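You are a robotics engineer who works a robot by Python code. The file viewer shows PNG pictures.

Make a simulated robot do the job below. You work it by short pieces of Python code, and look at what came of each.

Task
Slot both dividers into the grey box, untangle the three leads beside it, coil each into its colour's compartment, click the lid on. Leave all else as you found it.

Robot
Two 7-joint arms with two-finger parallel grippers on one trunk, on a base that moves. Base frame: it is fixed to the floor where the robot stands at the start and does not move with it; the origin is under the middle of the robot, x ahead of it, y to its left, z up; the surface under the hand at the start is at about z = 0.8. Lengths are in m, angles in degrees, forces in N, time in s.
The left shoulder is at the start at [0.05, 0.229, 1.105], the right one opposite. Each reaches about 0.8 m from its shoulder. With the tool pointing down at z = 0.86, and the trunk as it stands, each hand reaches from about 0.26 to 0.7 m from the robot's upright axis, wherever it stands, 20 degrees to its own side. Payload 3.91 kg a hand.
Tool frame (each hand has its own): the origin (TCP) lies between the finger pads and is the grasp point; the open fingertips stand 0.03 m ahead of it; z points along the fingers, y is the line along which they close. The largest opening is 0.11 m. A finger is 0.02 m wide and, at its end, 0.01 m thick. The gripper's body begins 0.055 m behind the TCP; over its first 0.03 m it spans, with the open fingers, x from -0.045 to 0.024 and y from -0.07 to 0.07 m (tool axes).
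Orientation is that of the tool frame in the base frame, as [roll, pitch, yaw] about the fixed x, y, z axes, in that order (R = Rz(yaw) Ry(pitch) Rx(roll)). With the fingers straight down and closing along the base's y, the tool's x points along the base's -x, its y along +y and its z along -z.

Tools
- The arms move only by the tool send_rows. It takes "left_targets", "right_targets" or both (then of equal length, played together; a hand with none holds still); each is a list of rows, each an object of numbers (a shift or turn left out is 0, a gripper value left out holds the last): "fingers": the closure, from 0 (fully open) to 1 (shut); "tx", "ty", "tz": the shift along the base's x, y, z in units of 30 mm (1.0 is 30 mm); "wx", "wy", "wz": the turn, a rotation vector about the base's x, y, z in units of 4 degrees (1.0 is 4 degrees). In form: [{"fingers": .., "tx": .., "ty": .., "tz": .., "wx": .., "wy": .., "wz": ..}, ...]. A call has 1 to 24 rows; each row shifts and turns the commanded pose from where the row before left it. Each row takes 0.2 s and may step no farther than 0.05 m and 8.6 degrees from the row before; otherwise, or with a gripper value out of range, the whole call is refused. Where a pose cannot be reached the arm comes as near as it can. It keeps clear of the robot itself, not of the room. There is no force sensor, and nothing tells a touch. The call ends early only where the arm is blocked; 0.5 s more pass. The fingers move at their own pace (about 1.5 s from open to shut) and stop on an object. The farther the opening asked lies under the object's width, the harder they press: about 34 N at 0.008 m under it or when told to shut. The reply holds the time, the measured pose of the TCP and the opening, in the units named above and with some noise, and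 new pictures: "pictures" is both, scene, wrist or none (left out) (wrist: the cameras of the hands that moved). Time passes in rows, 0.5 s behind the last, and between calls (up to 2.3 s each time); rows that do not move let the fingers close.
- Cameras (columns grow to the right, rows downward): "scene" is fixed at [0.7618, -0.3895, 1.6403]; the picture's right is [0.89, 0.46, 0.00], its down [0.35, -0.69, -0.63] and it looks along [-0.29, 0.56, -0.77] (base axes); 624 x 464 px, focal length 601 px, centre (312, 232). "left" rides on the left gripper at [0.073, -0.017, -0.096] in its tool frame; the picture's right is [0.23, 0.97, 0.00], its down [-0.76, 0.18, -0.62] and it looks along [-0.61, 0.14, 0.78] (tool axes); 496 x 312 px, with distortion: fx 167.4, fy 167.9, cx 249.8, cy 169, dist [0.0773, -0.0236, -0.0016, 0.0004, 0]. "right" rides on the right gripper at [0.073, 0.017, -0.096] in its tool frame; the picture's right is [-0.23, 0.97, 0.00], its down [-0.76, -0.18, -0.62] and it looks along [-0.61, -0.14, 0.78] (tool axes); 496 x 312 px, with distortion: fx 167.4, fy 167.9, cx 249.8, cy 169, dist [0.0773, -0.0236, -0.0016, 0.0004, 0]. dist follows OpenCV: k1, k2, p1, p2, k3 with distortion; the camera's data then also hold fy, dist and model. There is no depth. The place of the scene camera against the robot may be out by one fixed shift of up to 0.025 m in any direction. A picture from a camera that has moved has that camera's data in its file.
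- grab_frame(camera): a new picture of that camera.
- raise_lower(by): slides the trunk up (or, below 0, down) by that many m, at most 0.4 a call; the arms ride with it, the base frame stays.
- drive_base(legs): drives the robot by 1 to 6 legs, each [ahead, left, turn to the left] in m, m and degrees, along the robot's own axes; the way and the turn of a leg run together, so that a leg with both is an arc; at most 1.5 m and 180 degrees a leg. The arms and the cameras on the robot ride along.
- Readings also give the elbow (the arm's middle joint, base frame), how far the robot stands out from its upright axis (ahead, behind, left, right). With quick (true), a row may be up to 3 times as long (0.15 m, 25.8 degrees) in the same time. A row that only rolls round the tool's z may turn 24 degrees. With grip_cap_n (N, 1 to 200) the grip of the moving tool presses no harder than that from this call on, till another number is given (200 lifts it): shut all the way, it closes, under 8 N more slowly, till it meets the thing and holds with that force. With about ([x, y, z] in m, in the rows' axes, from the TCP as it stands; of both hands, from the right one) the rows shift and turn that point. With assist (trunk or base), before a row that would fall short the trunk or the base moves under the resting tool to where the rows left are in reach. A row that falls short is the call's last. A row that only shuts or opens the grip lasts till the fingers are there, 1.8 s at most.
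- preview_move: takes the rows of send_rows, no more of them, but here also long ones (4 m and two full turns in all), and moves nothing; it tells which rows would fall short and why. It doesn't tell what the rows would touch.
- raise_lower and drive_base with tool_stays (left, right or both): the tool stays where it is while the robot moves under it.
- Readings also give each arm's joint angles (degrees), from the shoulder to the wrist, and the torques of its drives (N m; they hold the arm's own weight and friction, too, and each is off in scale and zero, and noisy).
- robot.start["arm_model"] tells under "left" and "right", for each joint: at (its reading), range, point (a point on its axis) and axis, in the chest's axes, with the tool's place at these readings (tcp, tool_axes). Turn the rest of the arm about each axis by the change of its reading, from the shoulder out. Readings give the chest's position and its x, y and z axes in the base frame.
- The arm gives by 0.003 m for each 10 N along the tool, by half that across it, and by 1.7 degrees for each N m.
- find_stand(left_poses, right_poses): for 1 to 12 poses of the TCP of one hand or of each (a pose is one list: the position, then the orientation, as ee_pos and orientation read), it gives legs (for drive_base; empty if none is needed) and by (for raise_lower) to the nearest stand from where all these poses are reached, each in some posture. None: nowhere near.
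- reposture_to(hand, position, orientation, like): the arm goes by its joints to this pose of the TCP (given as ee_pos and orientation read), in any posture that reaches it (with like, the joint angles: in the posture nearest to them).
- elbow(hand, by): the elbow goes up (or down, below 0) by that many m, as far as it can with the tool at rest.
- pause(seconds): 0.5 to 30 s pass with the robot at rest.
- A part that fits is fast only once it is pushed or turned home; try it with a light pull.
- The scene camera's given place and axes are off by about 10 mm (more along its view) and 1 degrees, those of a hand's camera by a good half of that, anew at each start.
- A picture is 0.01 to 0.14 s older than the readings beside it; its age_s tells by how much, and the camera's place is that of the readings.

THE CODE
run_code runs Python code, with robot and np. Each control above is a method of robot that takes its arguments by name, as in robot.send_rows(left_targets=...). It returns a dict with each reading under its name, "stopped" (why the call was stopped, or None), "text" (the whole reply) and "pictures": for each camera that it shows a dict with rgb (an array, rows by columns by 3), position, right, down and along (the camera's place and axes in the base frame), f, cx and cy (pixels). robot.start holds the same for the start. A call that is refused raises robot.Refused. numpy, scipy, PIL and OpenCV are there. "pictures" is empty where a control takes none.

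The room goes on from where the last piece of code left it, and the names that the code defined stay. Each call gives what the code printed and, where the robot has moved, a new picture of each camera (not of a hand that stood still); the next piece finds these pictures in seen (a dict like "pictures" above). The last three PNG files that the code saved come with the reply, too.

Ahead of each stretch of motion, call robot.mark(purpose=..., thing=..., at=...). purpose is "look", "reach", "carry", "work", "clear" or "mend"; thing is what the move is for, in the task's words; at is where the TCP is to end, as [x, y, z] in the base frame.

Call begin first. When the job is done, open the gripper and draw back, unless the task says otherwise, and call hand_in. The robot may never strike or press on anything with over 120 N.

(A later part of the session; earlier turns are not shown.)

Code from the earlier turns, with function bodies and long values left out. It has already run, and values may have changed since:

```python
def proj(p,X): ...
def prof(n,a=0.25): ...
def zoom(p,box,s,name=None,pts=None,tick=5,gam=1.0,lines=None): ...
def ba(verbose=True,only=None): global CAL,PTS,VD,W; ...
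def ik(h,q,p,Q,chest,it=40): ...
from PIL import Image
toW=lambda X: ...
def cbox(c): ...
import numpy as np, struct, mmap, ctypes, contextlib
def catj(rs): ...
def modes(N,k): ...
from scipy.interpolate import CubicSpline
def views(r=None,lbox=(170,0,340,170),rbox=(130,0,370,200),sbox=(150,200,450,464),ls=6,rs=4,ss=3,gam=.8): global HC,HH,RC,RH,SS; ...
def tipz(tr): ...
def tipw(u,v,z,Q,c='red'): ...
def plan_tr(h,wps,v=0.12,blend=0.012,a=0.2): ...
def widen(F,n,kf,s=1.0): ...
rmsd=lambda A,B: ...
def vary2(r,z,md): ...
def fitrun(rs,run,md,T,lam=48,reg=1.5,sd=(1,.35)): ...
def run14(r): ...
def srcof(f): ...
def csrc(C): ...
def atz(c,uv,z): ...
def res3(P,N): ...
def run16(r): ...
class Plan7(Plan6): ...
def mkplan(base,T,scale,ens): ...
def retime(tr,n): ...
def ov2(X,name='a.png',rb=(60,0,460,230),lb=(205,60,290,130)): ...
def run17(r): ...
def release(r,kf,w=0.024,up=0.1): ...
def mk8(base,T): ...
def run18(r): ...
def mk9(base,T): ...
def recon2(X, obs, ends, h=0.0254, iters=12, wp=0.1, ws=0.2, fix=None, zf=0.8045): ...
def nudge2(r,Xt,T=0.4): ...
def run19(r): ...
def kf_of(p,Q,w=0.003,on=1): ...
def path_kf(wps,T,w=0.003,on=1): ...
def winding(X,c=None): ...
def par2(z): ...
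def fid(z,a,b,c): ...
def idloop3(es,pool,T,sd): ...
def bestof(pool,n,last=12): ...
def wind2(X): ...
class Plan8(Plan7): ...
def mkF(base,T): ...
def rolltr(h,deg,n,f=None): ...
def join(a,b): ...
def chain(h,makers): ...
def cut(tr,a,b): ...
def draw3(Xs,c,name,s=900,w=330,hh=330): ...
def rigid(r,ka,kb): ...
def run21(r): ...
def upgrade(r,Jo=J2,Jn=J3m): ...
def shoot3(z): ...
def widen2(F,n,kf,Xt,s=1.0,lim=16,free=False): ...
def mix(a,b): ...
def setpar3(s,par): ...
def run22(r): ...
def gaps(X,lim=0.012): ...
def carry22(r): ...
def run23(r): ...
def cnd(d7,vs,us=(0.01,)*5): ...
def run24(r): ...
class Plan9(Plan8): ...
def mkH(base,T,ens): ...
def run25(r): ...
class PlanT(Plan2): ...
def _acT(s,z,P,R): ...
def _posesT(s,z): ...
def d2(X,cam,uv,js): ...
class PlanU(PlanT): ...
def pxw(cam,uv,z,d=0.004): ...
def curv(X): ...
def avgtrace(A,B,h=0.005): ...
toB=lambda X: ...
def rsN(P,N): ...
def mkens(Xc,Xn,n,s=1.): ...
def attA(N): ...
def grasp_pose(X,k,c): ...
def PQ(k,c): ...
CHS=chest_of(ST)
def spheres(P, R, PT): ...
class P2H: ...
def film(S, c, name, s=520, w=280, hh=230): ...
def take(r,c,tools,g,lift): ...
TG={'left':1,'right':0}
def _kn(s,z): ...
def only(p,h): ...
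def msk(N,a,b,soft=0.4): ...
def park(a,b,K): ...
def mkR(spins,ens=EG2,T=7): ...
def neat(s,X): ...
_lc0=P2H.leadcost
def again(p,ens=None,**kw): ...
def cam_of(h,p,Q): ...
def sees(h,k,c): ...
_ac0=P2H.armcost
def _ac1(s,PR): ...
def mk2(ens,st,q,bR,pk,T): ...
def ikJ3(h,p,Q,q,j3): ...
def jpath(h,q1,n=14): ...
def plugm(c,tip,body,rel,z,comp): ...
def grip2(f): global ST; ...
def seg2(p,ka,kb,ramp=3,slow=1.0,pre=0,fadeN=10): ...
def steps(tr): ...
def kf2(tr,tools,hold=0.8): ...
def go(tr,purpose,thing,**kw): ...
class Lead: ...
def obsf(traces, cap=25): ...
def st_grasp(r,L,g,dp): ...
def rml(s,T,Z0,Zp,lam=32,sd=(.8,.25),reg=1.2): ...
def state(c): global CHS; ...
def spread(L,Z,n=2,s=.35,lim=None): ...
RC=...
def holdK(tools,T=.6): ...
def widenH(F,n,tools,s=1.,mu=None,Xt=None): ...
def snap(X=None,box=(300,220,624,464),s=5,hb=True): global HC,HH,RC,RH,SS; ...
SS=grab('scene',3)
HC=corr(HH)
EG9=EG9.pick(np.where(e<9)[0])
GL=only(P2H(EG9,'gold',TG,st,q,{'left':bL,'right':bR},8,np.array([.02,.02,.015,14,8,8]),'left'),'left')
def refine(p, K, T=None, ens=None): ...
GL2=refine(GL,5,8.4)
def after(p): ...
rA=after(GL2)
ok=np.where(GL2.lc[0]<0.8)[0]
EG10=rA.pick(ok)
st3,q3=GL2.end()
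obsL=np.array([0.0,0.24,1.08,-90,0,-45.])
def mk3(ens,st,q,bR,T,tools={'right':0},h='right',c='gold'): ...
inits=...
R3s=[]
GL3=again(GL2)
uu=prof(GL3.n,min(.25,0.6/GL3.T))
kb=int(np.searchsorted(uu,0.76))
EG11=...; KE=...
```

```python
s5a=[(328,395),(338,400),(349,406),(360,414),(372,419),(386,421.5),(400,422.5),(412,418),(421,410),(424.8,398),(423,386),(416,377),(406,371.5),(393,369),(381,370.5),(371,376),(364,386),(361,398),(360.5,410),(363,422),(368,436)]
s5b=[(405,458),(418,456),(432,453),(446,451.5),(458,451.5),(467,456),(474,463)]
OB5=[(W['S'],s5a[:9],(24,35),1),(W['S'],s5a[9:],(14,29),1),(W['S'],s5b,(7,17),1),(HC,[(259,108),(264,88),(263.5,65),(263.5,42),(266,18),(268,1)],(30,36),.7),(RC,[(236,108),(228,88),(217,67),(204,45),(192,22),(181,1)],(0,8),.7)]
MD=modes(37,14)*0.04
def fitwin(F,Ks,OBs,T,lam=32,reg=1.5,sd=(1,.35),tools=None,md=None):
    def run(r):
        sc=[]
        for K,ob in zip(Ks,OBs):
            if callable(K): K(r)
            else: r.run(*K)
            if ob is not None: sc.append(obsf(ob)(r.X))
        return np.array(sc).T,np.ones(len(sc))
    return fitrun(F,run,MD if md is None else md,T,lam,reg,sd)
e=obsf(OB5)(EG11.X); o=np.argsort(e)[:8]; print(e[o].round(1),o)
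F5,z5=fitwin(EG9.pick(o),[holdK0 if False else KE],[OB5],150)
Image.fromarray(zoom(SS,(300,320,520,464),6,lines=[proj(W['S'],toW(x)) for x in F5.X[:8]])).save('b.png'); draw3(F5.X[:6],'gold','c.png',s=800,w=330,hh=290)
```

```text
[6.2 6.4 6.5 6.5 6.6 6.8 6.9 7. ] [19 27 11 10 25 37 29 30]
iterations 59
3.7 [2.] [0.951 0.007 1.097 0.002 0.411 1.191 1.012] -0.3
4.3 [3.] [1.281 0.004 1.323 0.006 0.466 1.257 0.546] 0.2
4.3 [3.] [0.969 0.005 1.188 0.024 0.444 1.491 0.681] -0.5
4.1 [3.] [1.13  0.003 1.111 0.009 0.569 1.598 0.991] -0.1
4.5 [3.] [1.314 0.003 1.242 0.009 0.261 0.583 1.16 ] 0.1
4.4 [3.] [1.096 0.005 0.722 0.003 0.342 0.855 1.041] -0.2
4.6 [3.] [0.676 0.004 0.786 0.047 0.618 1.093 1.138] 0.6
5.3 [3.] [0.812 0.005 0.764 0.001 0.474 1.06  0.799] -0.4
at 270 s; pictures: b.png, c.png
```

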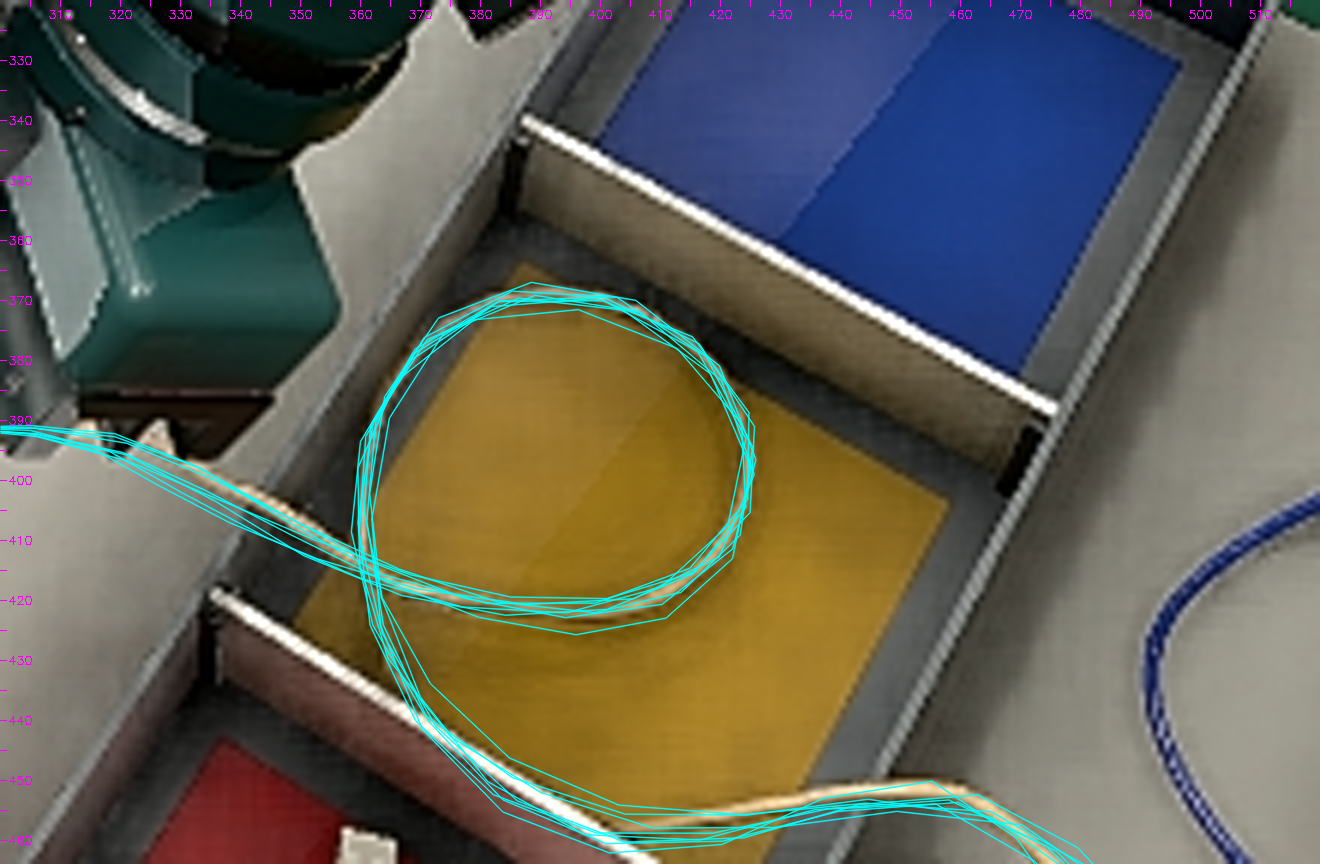

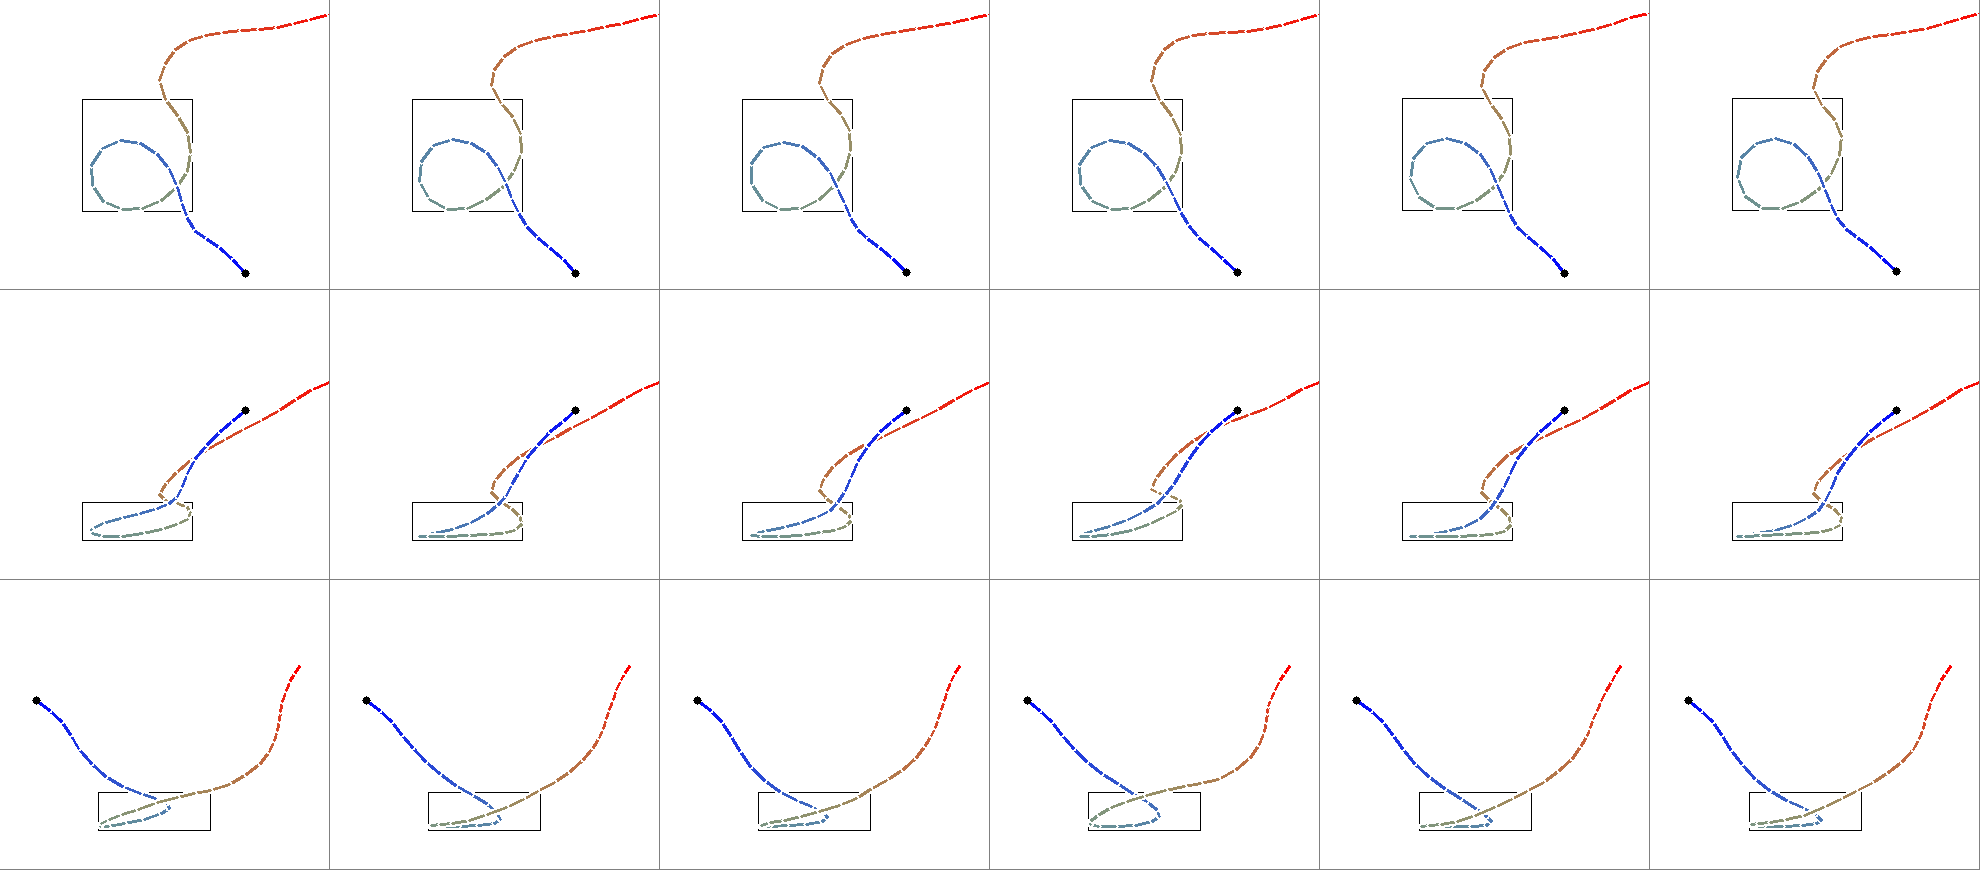

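```python
SPIN={'left':-137,'right':-74}
import time
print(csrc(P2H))
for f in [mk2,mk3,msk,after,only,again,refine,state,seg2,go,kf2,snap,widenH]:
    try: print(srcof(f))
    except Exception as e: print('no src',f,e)
```

```text
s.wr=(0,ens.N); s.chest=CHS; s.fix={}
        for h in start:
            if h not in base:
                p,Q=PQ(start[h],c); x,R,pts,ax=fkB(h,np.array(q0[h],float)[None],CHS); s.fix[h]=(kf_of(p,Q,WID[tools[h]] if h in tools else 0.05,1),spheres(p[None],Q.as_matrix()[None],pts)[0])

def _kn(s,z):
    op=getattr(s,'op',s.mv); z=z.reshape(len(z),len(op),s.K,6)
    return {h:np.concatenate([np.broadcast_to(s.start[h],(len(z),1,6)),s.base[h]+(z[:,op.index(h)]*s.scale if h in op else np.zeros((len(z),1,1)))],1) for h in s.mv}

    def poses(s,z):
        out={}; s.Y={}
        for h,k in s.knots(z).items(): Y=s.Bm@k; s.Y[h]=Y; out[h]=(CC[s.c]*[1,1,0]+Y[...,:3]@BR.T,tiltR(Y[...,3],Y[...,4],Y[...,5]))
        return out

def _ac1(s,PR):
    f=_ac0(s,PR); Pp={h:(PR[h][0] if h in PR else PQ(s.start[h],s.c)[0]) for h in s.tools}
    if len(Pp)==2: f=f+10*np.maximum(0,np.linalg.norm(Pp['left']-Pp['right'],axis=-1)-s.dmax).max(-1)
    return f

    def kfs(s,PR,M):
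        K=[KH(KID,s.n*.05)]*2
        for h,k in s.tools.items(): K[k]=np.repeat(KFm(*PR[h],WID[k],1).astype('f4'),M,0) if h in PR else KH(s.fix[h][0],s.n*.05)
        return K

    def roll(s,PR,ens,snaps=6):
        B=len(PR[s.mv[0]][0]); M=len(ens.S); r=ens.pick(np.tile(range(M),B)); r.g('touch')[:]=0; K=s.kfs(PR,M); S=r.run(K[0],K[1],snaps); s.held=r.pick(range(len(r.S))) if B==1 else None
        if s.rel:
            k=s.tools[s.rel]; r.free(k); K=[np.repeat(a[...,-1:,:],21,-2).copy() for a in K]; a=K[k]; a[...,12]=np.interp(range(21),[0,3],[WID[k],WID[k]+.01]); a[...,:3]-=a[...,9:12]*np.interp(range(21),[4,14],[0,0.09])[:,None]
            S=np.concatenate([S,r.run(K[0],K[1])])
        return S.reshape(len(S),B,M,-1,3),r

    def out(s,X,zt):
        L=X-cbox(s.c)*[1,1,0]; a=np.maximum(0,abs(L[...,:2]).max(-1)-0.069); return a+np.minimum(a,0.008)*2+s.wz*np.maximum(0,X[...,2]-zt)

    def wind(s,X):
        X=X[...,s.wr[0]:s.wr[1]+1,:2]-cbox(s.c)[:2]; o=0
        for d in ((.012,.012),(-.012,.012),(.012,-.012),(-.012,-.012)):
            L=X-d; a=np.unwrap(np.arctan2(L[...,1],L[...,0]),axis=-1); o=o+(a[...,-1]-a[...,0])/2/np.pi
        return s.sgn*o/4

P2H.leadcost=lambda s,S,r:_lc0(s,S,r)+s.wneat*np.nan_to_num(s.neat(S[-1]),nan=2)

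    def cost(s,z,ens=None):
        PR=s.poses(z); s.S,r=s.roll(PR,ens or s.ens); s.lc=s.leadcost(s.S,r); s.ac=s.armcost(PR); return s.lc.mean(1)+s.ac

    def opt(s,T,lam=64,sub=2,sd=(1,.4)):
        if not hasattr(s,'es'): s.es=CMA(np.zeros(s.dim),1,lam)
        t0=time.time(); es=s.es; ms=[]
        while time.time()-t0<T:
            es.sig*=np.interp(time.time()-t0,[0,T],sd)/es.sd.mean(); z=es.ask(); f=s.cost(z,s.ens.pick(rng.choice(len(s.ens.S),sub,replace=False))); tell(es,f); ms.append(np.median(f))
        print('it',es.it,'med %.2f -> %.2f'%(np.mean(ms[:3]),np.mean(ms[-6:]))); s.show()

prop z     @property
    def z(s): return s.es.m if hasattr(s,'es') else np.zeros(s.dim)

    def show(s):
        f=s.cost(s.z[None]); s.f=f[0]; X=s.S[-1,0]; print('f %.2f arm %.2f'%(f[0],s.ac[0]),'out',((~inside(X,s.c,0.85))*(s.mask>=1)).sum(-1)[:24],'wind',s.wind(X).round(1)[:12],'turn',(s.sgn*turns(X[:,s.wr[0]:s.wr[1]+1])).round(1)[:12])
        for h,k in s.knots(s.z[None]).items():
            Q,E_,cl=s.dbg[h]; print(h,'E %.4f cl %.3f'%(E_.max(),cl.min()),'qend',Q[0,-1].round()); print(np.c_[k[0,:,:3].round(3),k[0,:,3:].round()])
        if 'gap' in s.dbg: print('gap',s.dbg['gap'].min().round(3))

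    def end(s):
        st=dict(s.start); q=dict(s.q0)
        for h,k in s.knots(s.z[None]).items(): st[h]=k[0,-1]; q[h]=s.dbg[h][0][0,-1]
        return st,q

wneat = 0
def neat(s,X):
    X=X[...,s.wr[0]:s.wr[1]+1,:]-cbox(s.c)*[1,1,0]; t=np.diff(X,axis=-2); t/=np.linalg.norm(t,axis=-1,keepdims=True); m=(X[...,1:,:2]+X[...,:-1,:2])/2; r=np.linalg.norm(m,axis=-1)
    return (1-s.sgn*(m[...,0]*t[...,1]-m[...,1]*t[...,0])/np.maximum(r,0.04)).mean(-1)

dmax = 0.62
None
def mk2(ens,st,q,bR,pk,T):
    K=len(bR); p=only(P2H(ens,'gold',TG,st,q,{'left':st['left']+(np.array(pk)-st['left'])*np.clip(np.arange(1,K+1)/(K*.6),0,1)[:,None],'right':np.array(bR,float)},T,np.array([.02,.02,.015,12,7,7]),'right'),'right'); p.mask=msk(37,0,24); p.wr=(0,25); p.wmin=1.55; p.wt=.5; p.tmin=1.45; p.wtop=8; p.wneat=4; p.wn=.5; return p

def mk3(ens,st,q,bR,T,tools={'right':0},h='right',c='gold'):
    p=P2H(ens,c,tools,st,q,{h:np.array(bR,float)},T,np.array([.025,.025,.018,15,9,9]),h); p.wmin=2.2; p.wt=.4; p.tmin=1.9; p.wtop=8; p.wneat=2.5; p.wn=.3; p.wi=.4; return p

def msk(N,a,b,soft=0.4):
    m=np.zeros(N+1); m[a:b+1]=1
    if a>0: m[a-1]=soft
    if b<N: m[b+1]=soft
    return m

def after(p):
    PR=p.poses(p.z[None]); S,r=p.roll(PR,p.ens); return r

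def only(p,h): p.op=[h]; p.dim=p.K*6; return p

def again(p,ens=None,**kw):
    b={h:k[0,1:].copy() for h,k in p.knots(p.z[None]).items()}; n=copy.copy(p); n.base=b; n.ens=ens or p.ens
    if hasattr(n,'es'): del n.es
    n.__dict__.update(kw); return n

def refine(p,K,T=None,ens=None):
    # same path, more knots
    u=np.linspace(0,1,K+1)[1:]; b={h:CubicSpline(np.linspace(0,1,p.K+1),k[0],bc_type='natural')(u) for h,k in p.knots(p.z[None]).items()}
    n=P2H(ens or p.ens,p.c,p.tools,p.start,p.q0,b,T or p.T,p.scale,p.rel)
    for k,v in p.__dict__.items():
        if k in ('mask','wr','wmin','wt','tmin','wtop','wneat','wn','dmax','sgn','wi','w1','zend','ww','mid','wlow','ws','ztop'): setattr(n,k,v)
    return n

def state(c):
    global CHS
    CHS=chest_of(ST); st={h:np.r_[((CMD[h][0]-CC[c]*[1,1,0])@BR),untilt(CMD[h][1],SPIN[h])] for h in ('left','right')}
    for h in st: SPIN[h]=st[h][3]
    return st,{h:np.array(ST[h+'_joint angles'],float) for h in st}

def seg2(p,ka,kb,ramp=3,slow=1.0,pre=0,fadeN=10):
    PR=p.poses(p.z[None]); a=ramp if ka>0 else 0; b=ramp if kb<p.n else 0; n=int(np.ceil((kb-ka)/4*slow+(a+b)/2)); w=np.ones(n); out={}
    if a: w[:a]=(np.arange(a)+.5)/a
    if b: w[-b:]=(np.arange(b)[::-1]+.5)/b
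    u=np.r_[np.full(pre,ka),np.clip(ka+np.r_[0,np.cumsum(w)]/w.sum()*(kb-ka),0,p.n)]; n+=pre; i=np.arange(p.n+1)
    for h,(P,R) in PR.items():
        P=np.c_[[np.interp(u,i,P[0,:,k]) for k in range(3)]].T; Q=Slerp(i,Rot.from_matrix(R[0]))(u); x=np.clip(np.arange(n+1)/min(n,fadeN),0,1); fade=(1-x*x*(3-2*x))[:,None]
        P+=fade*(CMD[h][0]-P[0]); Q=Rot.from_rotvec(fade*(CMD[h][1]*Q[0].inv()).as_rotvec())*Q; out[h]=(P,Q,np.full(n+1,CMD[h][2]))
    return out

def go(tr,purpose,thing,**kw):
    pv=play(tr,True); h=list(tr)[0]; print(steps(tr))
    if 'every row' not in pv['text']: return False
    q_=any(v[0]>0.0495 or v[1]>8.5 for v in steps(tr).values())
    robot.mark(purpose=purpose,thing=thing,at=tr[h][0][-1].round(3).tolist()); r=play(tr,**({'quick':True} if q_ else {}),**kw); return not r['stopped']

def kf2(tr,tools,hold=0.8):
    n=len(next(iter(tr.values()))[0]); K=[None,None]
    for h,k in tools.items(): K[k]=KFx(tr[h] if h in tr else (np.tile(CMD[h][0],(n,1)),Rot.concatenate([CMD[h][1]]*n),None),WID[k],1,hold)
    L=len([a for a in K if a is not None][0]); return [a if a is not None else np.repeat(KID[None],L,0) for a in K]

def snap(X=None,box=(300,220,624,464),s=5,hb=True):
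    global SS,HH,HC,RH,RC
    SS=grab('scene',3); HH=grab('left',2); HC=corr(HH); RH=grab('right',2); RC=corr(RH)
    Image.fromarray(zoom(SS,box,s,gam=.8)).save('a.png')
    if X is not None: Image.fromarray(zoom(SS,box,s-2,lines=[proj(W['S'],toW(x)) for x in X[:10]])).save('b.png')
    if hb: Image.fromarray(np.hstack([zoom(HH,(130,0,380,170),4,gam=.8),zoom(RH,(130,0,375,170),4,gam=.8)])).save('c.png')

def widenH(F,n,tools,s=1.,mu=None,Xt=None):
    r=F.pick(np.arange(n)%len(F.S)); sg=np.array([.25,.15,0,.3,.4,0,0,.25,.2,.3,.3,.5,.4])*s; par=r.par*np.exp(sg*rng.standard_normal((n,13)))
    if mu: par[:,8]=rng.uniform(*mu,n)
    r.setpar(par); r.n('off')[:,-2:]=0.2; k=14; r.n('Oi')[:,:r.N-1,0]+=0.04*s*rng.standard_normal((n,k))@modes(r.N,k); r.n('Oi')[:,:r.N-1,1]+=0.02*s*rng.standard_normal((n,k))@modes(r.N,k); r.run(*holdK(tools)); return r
at 270 s; pictures: none, as the robot has not moved
```

```python
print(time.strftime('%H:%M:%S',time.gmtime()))
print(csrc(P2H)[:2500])
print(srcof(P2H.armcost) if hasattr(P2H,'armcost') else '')
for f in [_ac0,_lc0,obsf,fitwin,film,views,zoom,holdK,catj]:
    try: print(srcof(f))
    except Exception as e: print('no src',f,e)
snap(F5.X if hasattr(F5,'X') else None)
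```

```text
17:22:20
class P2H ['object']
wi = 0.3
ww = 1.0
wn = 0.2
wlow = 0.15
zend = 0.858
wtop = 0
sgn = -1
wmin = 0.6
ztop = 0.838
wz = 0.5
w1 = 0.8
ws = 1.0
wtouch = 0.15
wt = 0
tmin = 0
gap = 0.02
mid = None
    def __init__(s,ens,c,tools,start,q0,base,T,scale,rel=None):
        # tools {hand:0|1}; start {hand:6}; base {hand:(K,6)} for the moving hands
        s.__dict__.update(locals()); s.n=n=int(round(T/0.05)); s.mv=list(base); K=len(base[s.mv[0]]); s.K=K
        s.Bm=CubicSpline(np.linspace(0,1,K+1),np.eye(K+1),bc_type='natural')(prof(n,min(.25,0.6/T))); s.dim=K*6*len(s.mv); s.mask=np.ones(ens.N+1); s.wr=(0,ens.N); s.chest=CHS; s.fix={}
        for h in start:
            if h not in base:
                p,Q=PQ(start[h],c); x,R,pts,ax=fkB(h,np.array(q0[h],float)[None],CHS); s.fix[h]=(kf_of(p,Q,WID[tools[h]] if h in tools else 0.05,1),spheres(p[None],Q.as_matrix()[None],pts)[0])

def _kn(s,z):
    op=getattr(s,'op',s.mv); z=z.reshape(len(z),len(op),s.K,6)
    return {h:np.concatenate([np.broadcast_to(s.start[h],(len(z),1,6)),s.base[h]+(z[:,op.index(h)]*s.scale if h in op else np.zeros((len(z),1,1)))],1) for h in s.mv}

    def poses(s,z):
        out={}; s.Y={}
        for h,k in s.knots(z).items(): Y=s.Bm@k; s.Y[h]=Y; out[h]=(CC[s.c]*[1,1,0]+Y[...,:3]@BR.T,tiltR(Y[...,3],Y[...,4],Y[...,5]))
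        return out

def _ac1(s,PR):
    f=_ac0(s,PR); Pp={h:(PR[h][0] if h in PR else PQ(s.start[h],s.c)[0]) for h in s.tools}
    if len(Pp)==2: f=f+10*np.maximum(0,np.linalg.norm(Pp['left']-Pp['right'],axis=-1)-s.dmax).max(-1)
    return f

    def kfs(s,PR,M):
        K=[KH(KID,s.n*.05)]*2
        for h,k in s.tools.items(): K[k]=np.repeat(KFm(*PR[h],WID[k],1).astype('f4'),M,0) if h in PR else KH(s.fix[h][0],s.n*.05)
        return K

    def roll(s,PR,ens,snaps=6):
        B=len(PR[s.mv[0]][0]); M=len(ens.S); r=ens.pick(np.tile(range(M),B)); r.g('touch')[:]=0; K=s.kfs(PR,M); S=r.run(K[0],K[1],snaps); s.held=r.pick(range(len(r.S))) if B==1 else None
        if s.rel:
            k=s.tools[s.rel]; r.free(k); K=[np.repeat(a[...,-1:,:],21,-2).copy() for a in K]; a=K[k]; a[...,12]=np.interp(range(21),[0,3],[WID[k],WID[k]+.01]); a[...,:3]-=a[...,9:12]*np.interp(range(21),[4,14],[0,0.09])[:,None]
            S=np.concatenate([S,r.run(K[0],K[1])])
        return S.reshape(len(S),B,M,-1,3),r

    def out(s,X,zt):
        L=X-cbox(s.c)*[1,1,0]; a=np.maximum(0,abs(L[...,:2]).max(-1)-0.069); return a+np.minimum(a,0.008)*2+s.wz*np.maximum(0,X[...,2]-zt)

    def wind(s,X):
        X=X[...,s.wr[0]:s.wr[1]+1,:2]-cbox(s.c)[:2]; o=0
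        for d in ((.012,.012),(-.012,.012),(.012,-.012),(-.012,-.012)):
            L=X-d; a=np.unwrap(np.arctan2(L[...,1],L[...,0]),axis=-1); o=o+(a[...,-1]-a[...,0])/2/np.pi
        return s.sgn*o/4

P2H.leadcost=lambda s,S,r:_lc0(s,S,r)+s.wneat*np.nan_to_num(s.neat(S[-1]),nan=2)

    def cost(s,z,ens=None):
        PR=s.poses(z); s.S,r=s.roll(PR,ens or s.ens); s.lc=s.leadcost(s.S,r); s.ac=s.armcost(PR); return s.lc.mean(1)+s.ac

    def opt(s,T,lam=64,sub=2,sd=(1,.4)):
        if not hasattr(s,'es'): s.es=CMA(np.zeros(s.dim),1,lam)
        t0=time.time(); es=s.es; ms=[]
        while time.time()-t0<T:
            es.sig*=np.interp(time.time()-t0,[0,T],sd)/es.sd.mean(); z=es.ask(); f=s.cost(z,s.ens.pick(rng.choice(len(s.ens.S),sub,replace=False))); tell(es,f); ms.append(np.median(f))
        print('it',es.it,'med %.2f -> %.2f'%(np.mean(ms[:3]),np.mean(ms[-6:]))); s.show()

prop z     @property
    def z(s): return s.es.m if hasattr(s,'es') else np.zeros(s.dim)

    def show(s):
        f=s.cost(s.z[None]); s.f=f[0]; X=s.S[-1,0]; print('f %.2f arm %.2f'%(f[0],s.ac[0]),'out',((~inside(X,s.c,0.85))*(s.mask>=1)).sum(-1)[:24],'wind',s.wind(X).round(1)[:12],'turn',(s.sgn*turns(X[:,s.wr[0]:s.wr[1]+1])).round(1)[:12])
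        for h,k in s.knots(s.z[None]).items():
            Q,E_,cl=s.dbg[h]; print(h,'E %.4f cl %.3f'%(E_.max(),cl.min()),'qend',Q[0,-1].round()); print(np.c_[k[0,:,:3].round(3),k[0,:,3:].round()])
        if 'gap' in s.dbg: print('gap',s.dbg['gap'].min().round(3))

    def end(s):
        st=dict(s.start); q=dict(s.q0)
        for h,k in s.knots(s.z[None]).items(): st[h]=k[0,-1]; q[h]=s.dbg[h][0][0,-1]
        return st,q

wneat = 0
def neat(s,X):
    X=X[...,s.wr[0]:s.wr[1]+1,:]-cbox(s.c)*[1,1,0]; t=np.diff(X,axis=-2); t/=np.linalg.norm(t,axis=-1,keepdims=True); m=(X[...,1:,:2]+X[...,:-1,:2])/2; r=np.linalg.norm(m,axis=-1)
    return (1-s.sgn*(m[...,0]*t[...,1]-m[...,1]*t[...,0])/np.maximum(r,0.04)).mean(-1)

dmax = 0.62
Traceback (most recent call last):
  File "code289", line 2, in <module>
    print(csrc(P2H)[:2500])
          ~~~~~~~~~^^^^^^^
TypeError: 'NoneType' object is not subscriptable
at 270 s; pictures: none, as the robot has not moved
```

```python
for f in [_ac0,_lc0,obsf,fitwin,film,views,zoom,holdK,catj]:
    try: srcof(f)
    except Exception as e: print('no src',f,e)
print(type(F5), [a for a in dir(F5) if not a.startswith('__')])
snap(F5.X)
```

```text
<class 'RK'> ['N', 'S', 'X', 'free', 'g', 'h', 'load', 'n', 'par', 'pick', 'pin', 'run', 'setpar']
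at 270 s; pictures: a.png, b.png, c.png
```

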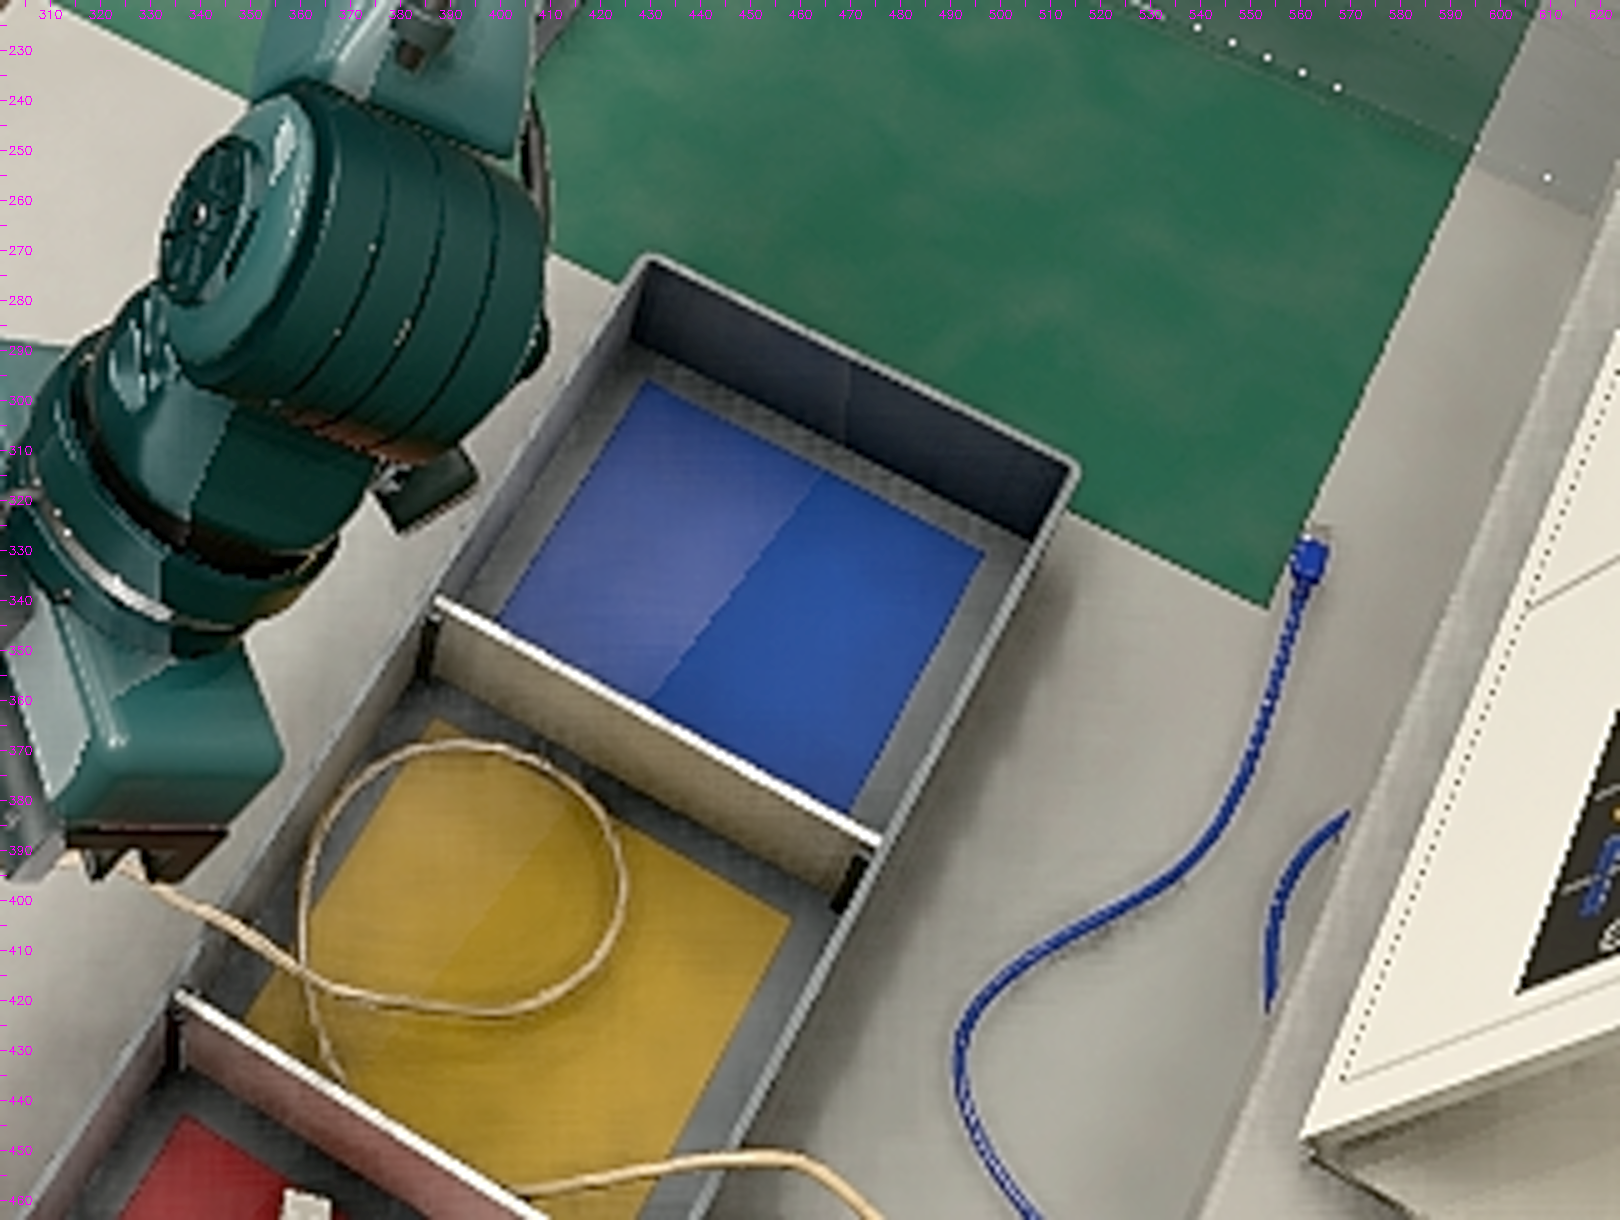

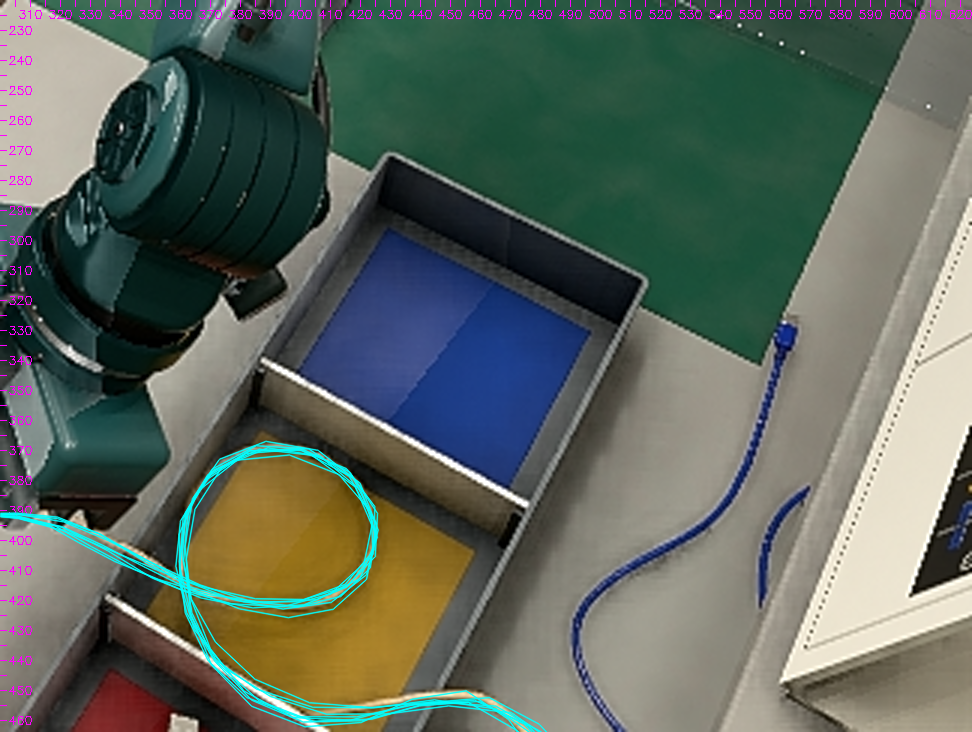

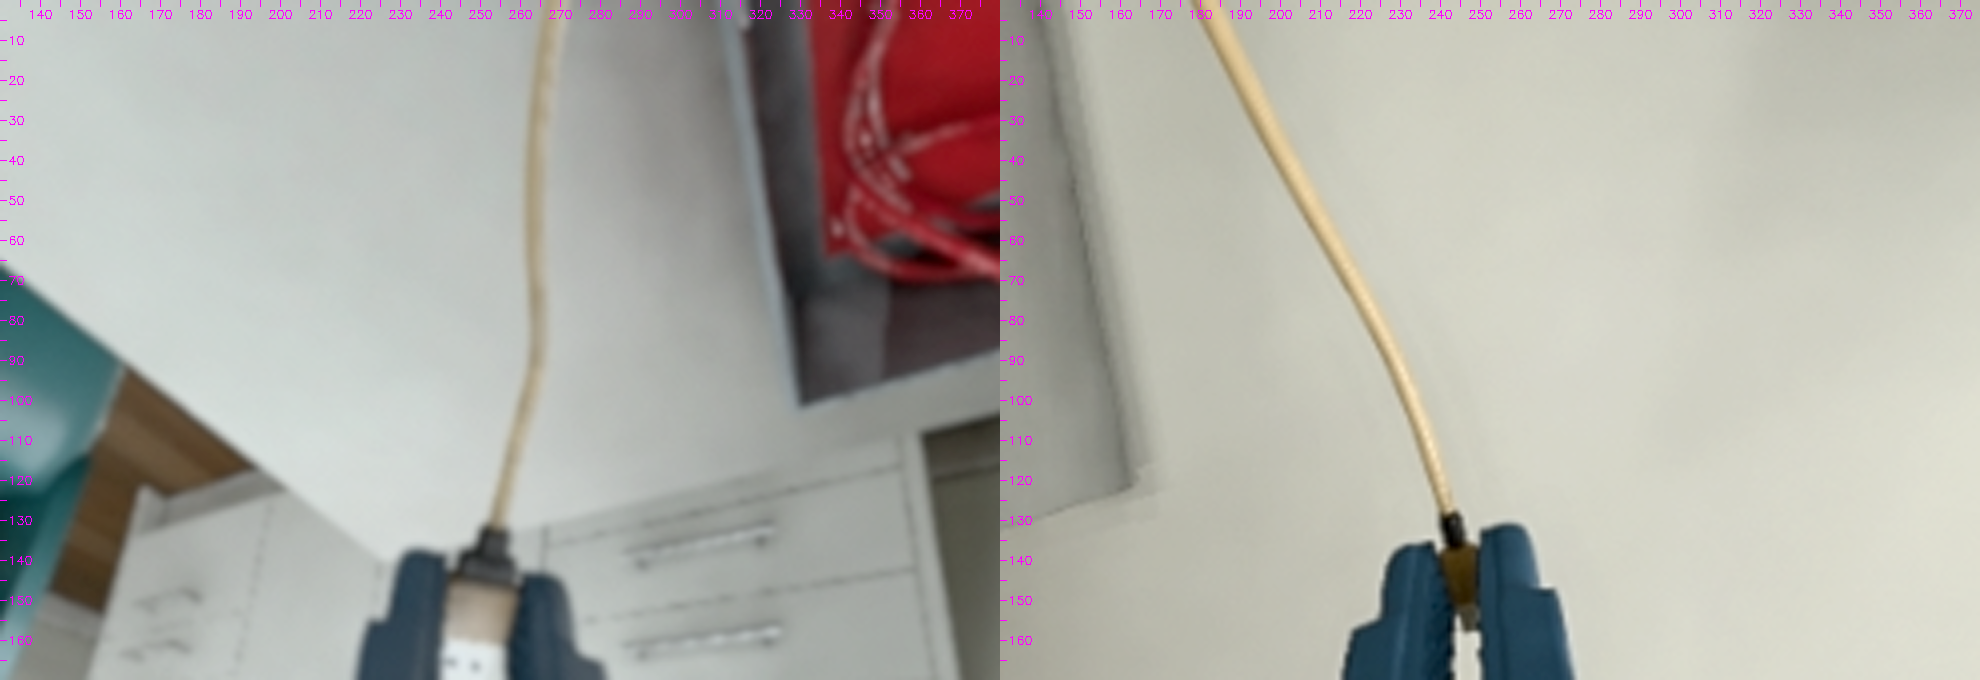

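```python
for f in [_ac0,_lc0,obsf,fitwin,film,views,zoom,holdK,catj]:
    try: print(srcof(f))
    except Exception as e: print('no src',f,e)
st,q=state('gold'); print(st,q)
print(GL3.knots(GL3.z[None]), GL3.T, GL3.scale)
print(np.round(F5.X[0]-cbox('gold')*[1,1,0],3))
```

```text
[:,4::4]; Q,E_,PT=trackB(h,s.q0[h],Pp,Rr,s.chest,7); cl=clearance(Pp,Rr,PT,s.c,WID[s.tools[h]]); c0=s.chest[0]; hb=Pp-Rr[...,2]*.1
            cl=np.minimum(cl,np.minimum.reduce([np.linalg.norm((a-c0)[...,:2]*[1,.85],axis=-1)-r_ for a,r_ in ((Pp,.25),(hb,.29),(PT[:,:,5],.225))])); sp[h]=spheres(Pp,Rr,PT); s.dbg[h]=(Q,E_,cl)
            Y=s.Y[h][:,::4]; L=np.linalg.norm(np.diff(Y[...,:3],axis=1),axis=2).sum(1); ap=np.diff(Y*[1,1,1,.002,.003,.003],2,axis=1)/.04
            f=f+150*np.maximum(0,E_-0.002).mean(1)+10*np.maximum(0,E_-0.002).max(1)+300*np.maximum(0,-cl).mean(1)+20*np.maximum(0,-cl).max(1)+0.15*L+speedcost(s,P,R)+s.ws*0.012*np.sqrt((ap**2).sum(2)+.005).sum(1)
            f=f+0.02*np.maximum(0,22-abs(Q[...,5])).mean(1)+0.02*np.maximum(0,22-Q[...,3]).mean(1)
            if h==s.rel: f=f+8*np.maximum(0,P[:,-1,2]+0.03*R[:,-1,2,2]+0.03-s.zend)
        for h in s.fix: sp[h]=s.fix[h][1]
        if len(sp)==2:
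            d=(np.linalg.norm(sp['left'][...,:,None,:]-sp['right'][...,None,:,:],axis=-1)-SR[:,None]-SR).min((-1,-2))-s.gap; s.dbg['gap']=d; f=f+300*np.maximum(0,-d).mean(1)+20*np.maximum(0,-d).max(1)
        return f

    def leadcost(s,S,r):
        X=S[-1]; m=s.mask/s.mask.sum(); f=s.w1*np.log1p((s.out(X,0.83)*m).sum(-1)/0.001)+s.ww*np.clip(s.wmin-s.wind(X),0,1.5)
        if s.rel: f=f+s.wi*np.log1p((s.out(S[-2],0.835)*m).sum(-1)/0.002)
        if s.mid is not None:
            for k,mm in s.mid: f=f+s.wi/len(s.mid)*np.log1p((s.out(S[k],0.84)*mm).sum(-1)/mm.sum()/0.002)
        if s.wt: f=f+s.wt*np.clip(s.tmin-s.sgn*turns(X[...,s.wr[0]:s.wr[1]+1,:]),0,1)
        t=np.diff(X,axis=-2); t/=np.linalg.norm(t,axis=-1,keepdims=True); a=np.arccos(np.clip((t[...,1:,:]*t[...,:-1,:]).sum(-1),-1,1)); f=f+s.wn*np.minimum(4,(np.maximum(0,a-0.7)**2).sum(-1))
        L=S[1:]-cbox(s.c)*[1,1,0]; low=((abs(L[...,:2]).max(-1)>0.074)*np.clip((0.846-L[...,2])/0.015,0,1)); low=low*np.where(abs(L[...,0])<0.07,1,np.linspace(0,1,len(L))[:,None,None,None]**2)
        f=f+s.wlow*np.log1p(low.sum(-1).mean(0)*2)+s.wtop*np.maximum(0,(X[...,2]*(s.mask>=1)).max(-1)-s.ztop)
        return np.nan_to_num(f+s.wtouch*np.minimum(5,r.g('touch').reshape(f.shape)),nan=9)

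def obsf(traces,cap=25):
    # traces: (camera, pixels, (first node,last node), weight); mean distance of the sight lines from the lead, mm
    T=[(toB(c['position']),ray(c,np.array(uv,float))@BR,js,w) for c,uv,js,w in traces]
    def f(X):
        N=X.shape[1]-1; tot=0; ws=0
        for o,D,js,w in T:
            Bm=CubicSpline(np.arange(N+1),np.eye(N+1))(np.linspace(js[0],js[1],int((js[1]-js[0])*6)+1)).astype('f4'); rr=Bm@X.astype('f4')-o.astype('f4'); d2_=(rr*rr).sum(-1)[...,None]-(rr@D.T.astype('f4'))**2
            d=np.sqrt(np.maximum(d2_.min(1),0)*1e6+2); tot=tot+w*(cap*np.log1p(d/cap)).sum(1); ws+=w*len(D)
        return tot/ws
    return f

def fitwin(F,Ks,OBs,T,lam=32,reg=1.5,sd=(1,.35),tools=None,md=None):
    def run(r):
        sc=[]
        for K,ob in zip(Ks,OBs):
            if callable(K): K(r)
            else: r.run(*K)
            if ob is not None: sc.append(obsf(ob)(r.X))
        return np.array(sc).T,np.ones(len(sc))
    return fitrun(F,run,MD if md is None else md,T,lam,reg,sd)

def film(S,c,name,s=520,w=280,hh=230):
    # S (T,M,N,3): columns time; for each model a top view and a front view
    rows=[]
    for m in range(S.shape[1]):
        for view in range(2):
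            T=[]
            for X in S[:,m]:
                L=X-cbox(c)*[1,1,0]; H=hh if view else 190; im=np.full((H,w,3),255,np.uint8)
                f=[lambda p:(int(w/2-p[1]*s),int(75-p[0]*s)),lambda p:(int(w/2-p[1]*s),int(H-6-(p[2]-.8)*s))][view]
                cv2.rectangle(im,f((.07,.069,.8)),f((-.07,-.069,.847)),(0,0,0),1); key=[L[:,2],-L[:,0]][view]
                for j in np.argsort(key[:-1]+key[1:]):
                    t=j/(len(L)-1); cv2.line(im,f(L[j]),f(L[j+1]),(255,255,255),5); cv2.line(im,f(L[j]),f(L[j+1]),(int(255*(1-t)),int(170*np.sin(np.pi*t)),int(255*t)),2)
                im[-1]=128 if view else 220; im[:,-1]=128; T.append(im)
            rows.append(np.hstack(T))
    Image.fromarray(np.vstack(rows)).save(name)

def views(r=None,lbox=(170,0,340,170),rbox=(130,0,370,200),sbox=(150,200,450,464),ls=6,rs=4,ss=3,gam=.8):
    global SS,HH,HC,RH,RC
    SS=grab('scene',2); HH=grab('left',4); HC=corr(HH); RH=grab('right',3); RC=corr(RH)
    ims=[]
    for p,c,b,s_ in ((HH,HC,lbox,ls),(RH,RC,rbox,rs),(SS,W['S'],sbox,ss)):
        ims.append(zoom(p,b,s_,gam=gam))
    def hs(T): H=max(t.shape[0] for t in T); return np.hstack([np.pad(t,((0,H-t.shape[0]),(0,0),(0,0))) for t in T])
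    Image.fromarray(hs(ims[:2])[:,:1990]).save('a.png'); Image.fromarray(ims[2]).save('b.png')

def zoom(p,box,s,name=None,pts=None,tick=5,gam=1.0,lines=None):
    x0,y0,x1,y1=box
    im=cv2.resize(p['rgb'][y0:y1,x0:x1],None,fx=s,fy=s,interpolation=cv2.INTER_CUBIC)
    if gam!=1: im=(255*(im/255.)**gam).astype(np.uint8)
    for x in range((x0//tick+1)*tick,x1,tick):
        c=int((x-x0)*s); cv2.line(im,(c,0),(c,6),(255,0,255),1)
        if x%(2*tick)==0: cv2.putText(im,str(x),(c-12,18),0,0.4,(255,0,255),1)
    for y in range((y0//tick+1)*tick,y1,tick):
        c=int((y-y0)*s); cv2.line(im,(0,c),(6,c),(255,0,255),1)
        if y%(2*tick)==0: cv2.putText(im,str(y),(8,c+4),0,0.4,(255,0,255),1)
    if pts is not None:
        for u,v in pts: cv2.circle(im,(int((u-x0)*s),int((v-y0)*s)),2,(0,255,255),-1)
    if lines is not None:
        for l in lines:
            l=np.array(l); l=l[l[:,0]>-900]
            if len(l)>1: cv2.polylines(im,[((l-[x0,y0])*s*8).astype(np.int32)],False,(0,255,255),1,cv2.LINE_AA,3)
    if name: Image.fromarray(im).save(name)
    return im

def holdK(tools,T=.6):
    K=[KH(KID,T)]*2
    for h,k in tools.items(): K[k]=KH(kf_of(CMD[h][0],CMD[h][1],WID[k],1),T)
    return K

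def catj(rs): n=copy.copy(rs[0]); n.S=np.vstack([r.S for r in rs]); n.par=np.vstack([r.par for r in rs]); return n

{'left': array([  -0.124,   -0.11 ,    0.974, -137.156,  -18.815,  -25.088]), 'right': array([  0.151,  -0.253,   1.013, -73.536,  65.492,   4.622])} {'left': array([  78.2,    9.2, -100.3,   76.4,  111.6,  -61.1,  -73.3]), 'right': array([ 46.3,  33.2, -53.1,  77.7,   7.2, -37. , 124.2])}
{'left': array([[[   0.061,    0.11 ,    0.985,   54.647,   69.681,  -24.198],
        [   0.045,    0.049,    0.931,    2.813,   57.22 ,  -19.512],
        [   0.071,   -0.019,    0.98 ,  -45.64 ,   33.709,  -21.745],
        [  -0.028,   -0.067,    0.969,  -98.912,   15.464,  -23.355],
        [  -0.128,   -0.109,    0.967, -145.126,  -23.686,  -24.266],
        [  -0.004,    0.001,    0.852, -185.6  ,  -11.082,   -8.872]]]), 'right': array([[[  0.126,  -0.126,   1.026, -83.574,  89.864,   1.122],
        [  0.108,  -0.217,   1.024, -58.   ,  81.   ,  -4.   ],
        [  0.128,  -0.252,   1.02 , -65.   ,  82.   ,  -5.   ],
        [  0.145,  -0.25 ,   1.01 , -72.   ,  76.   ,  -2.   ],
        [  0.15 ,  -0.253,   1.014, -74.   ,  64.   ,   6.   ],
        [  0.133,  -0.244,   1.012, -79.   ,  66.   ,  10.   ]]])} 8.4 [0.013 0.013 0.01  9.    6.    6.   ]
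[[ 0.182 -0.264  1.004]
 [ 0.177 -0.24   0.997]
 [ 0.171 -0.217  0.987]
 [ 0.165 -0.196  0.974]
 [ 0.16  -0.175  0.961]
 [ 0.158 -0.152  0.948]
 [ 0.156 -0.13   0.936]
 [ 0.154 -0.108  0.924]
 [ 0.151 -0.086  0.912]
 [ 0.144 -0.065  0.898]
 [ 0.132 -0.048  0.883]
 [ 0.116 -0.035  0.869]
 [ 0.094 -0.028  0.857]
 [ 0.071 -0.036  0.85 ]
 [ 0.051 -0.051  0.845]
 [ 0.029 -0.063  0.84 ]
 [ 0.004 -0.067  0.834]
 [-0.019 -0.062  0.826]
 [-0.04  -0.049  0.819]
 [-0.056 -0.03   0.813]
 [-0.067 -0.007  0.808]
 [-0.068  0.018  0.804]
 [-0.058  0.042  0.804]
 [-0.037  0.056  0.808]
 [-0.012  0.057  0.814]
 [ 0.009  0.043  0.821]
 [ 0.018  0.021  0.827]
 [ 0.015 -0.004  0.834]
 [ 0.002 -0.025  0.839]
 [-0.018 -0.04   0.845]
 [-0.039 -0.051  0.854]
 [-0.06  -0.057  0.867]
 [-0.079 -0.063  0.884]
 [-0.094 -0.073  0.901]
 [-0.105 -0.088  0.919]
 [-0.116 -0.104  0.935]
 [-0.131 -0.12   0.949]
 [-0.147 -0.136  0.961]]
at 270 s; pictures: none, as the robot has not moved
```

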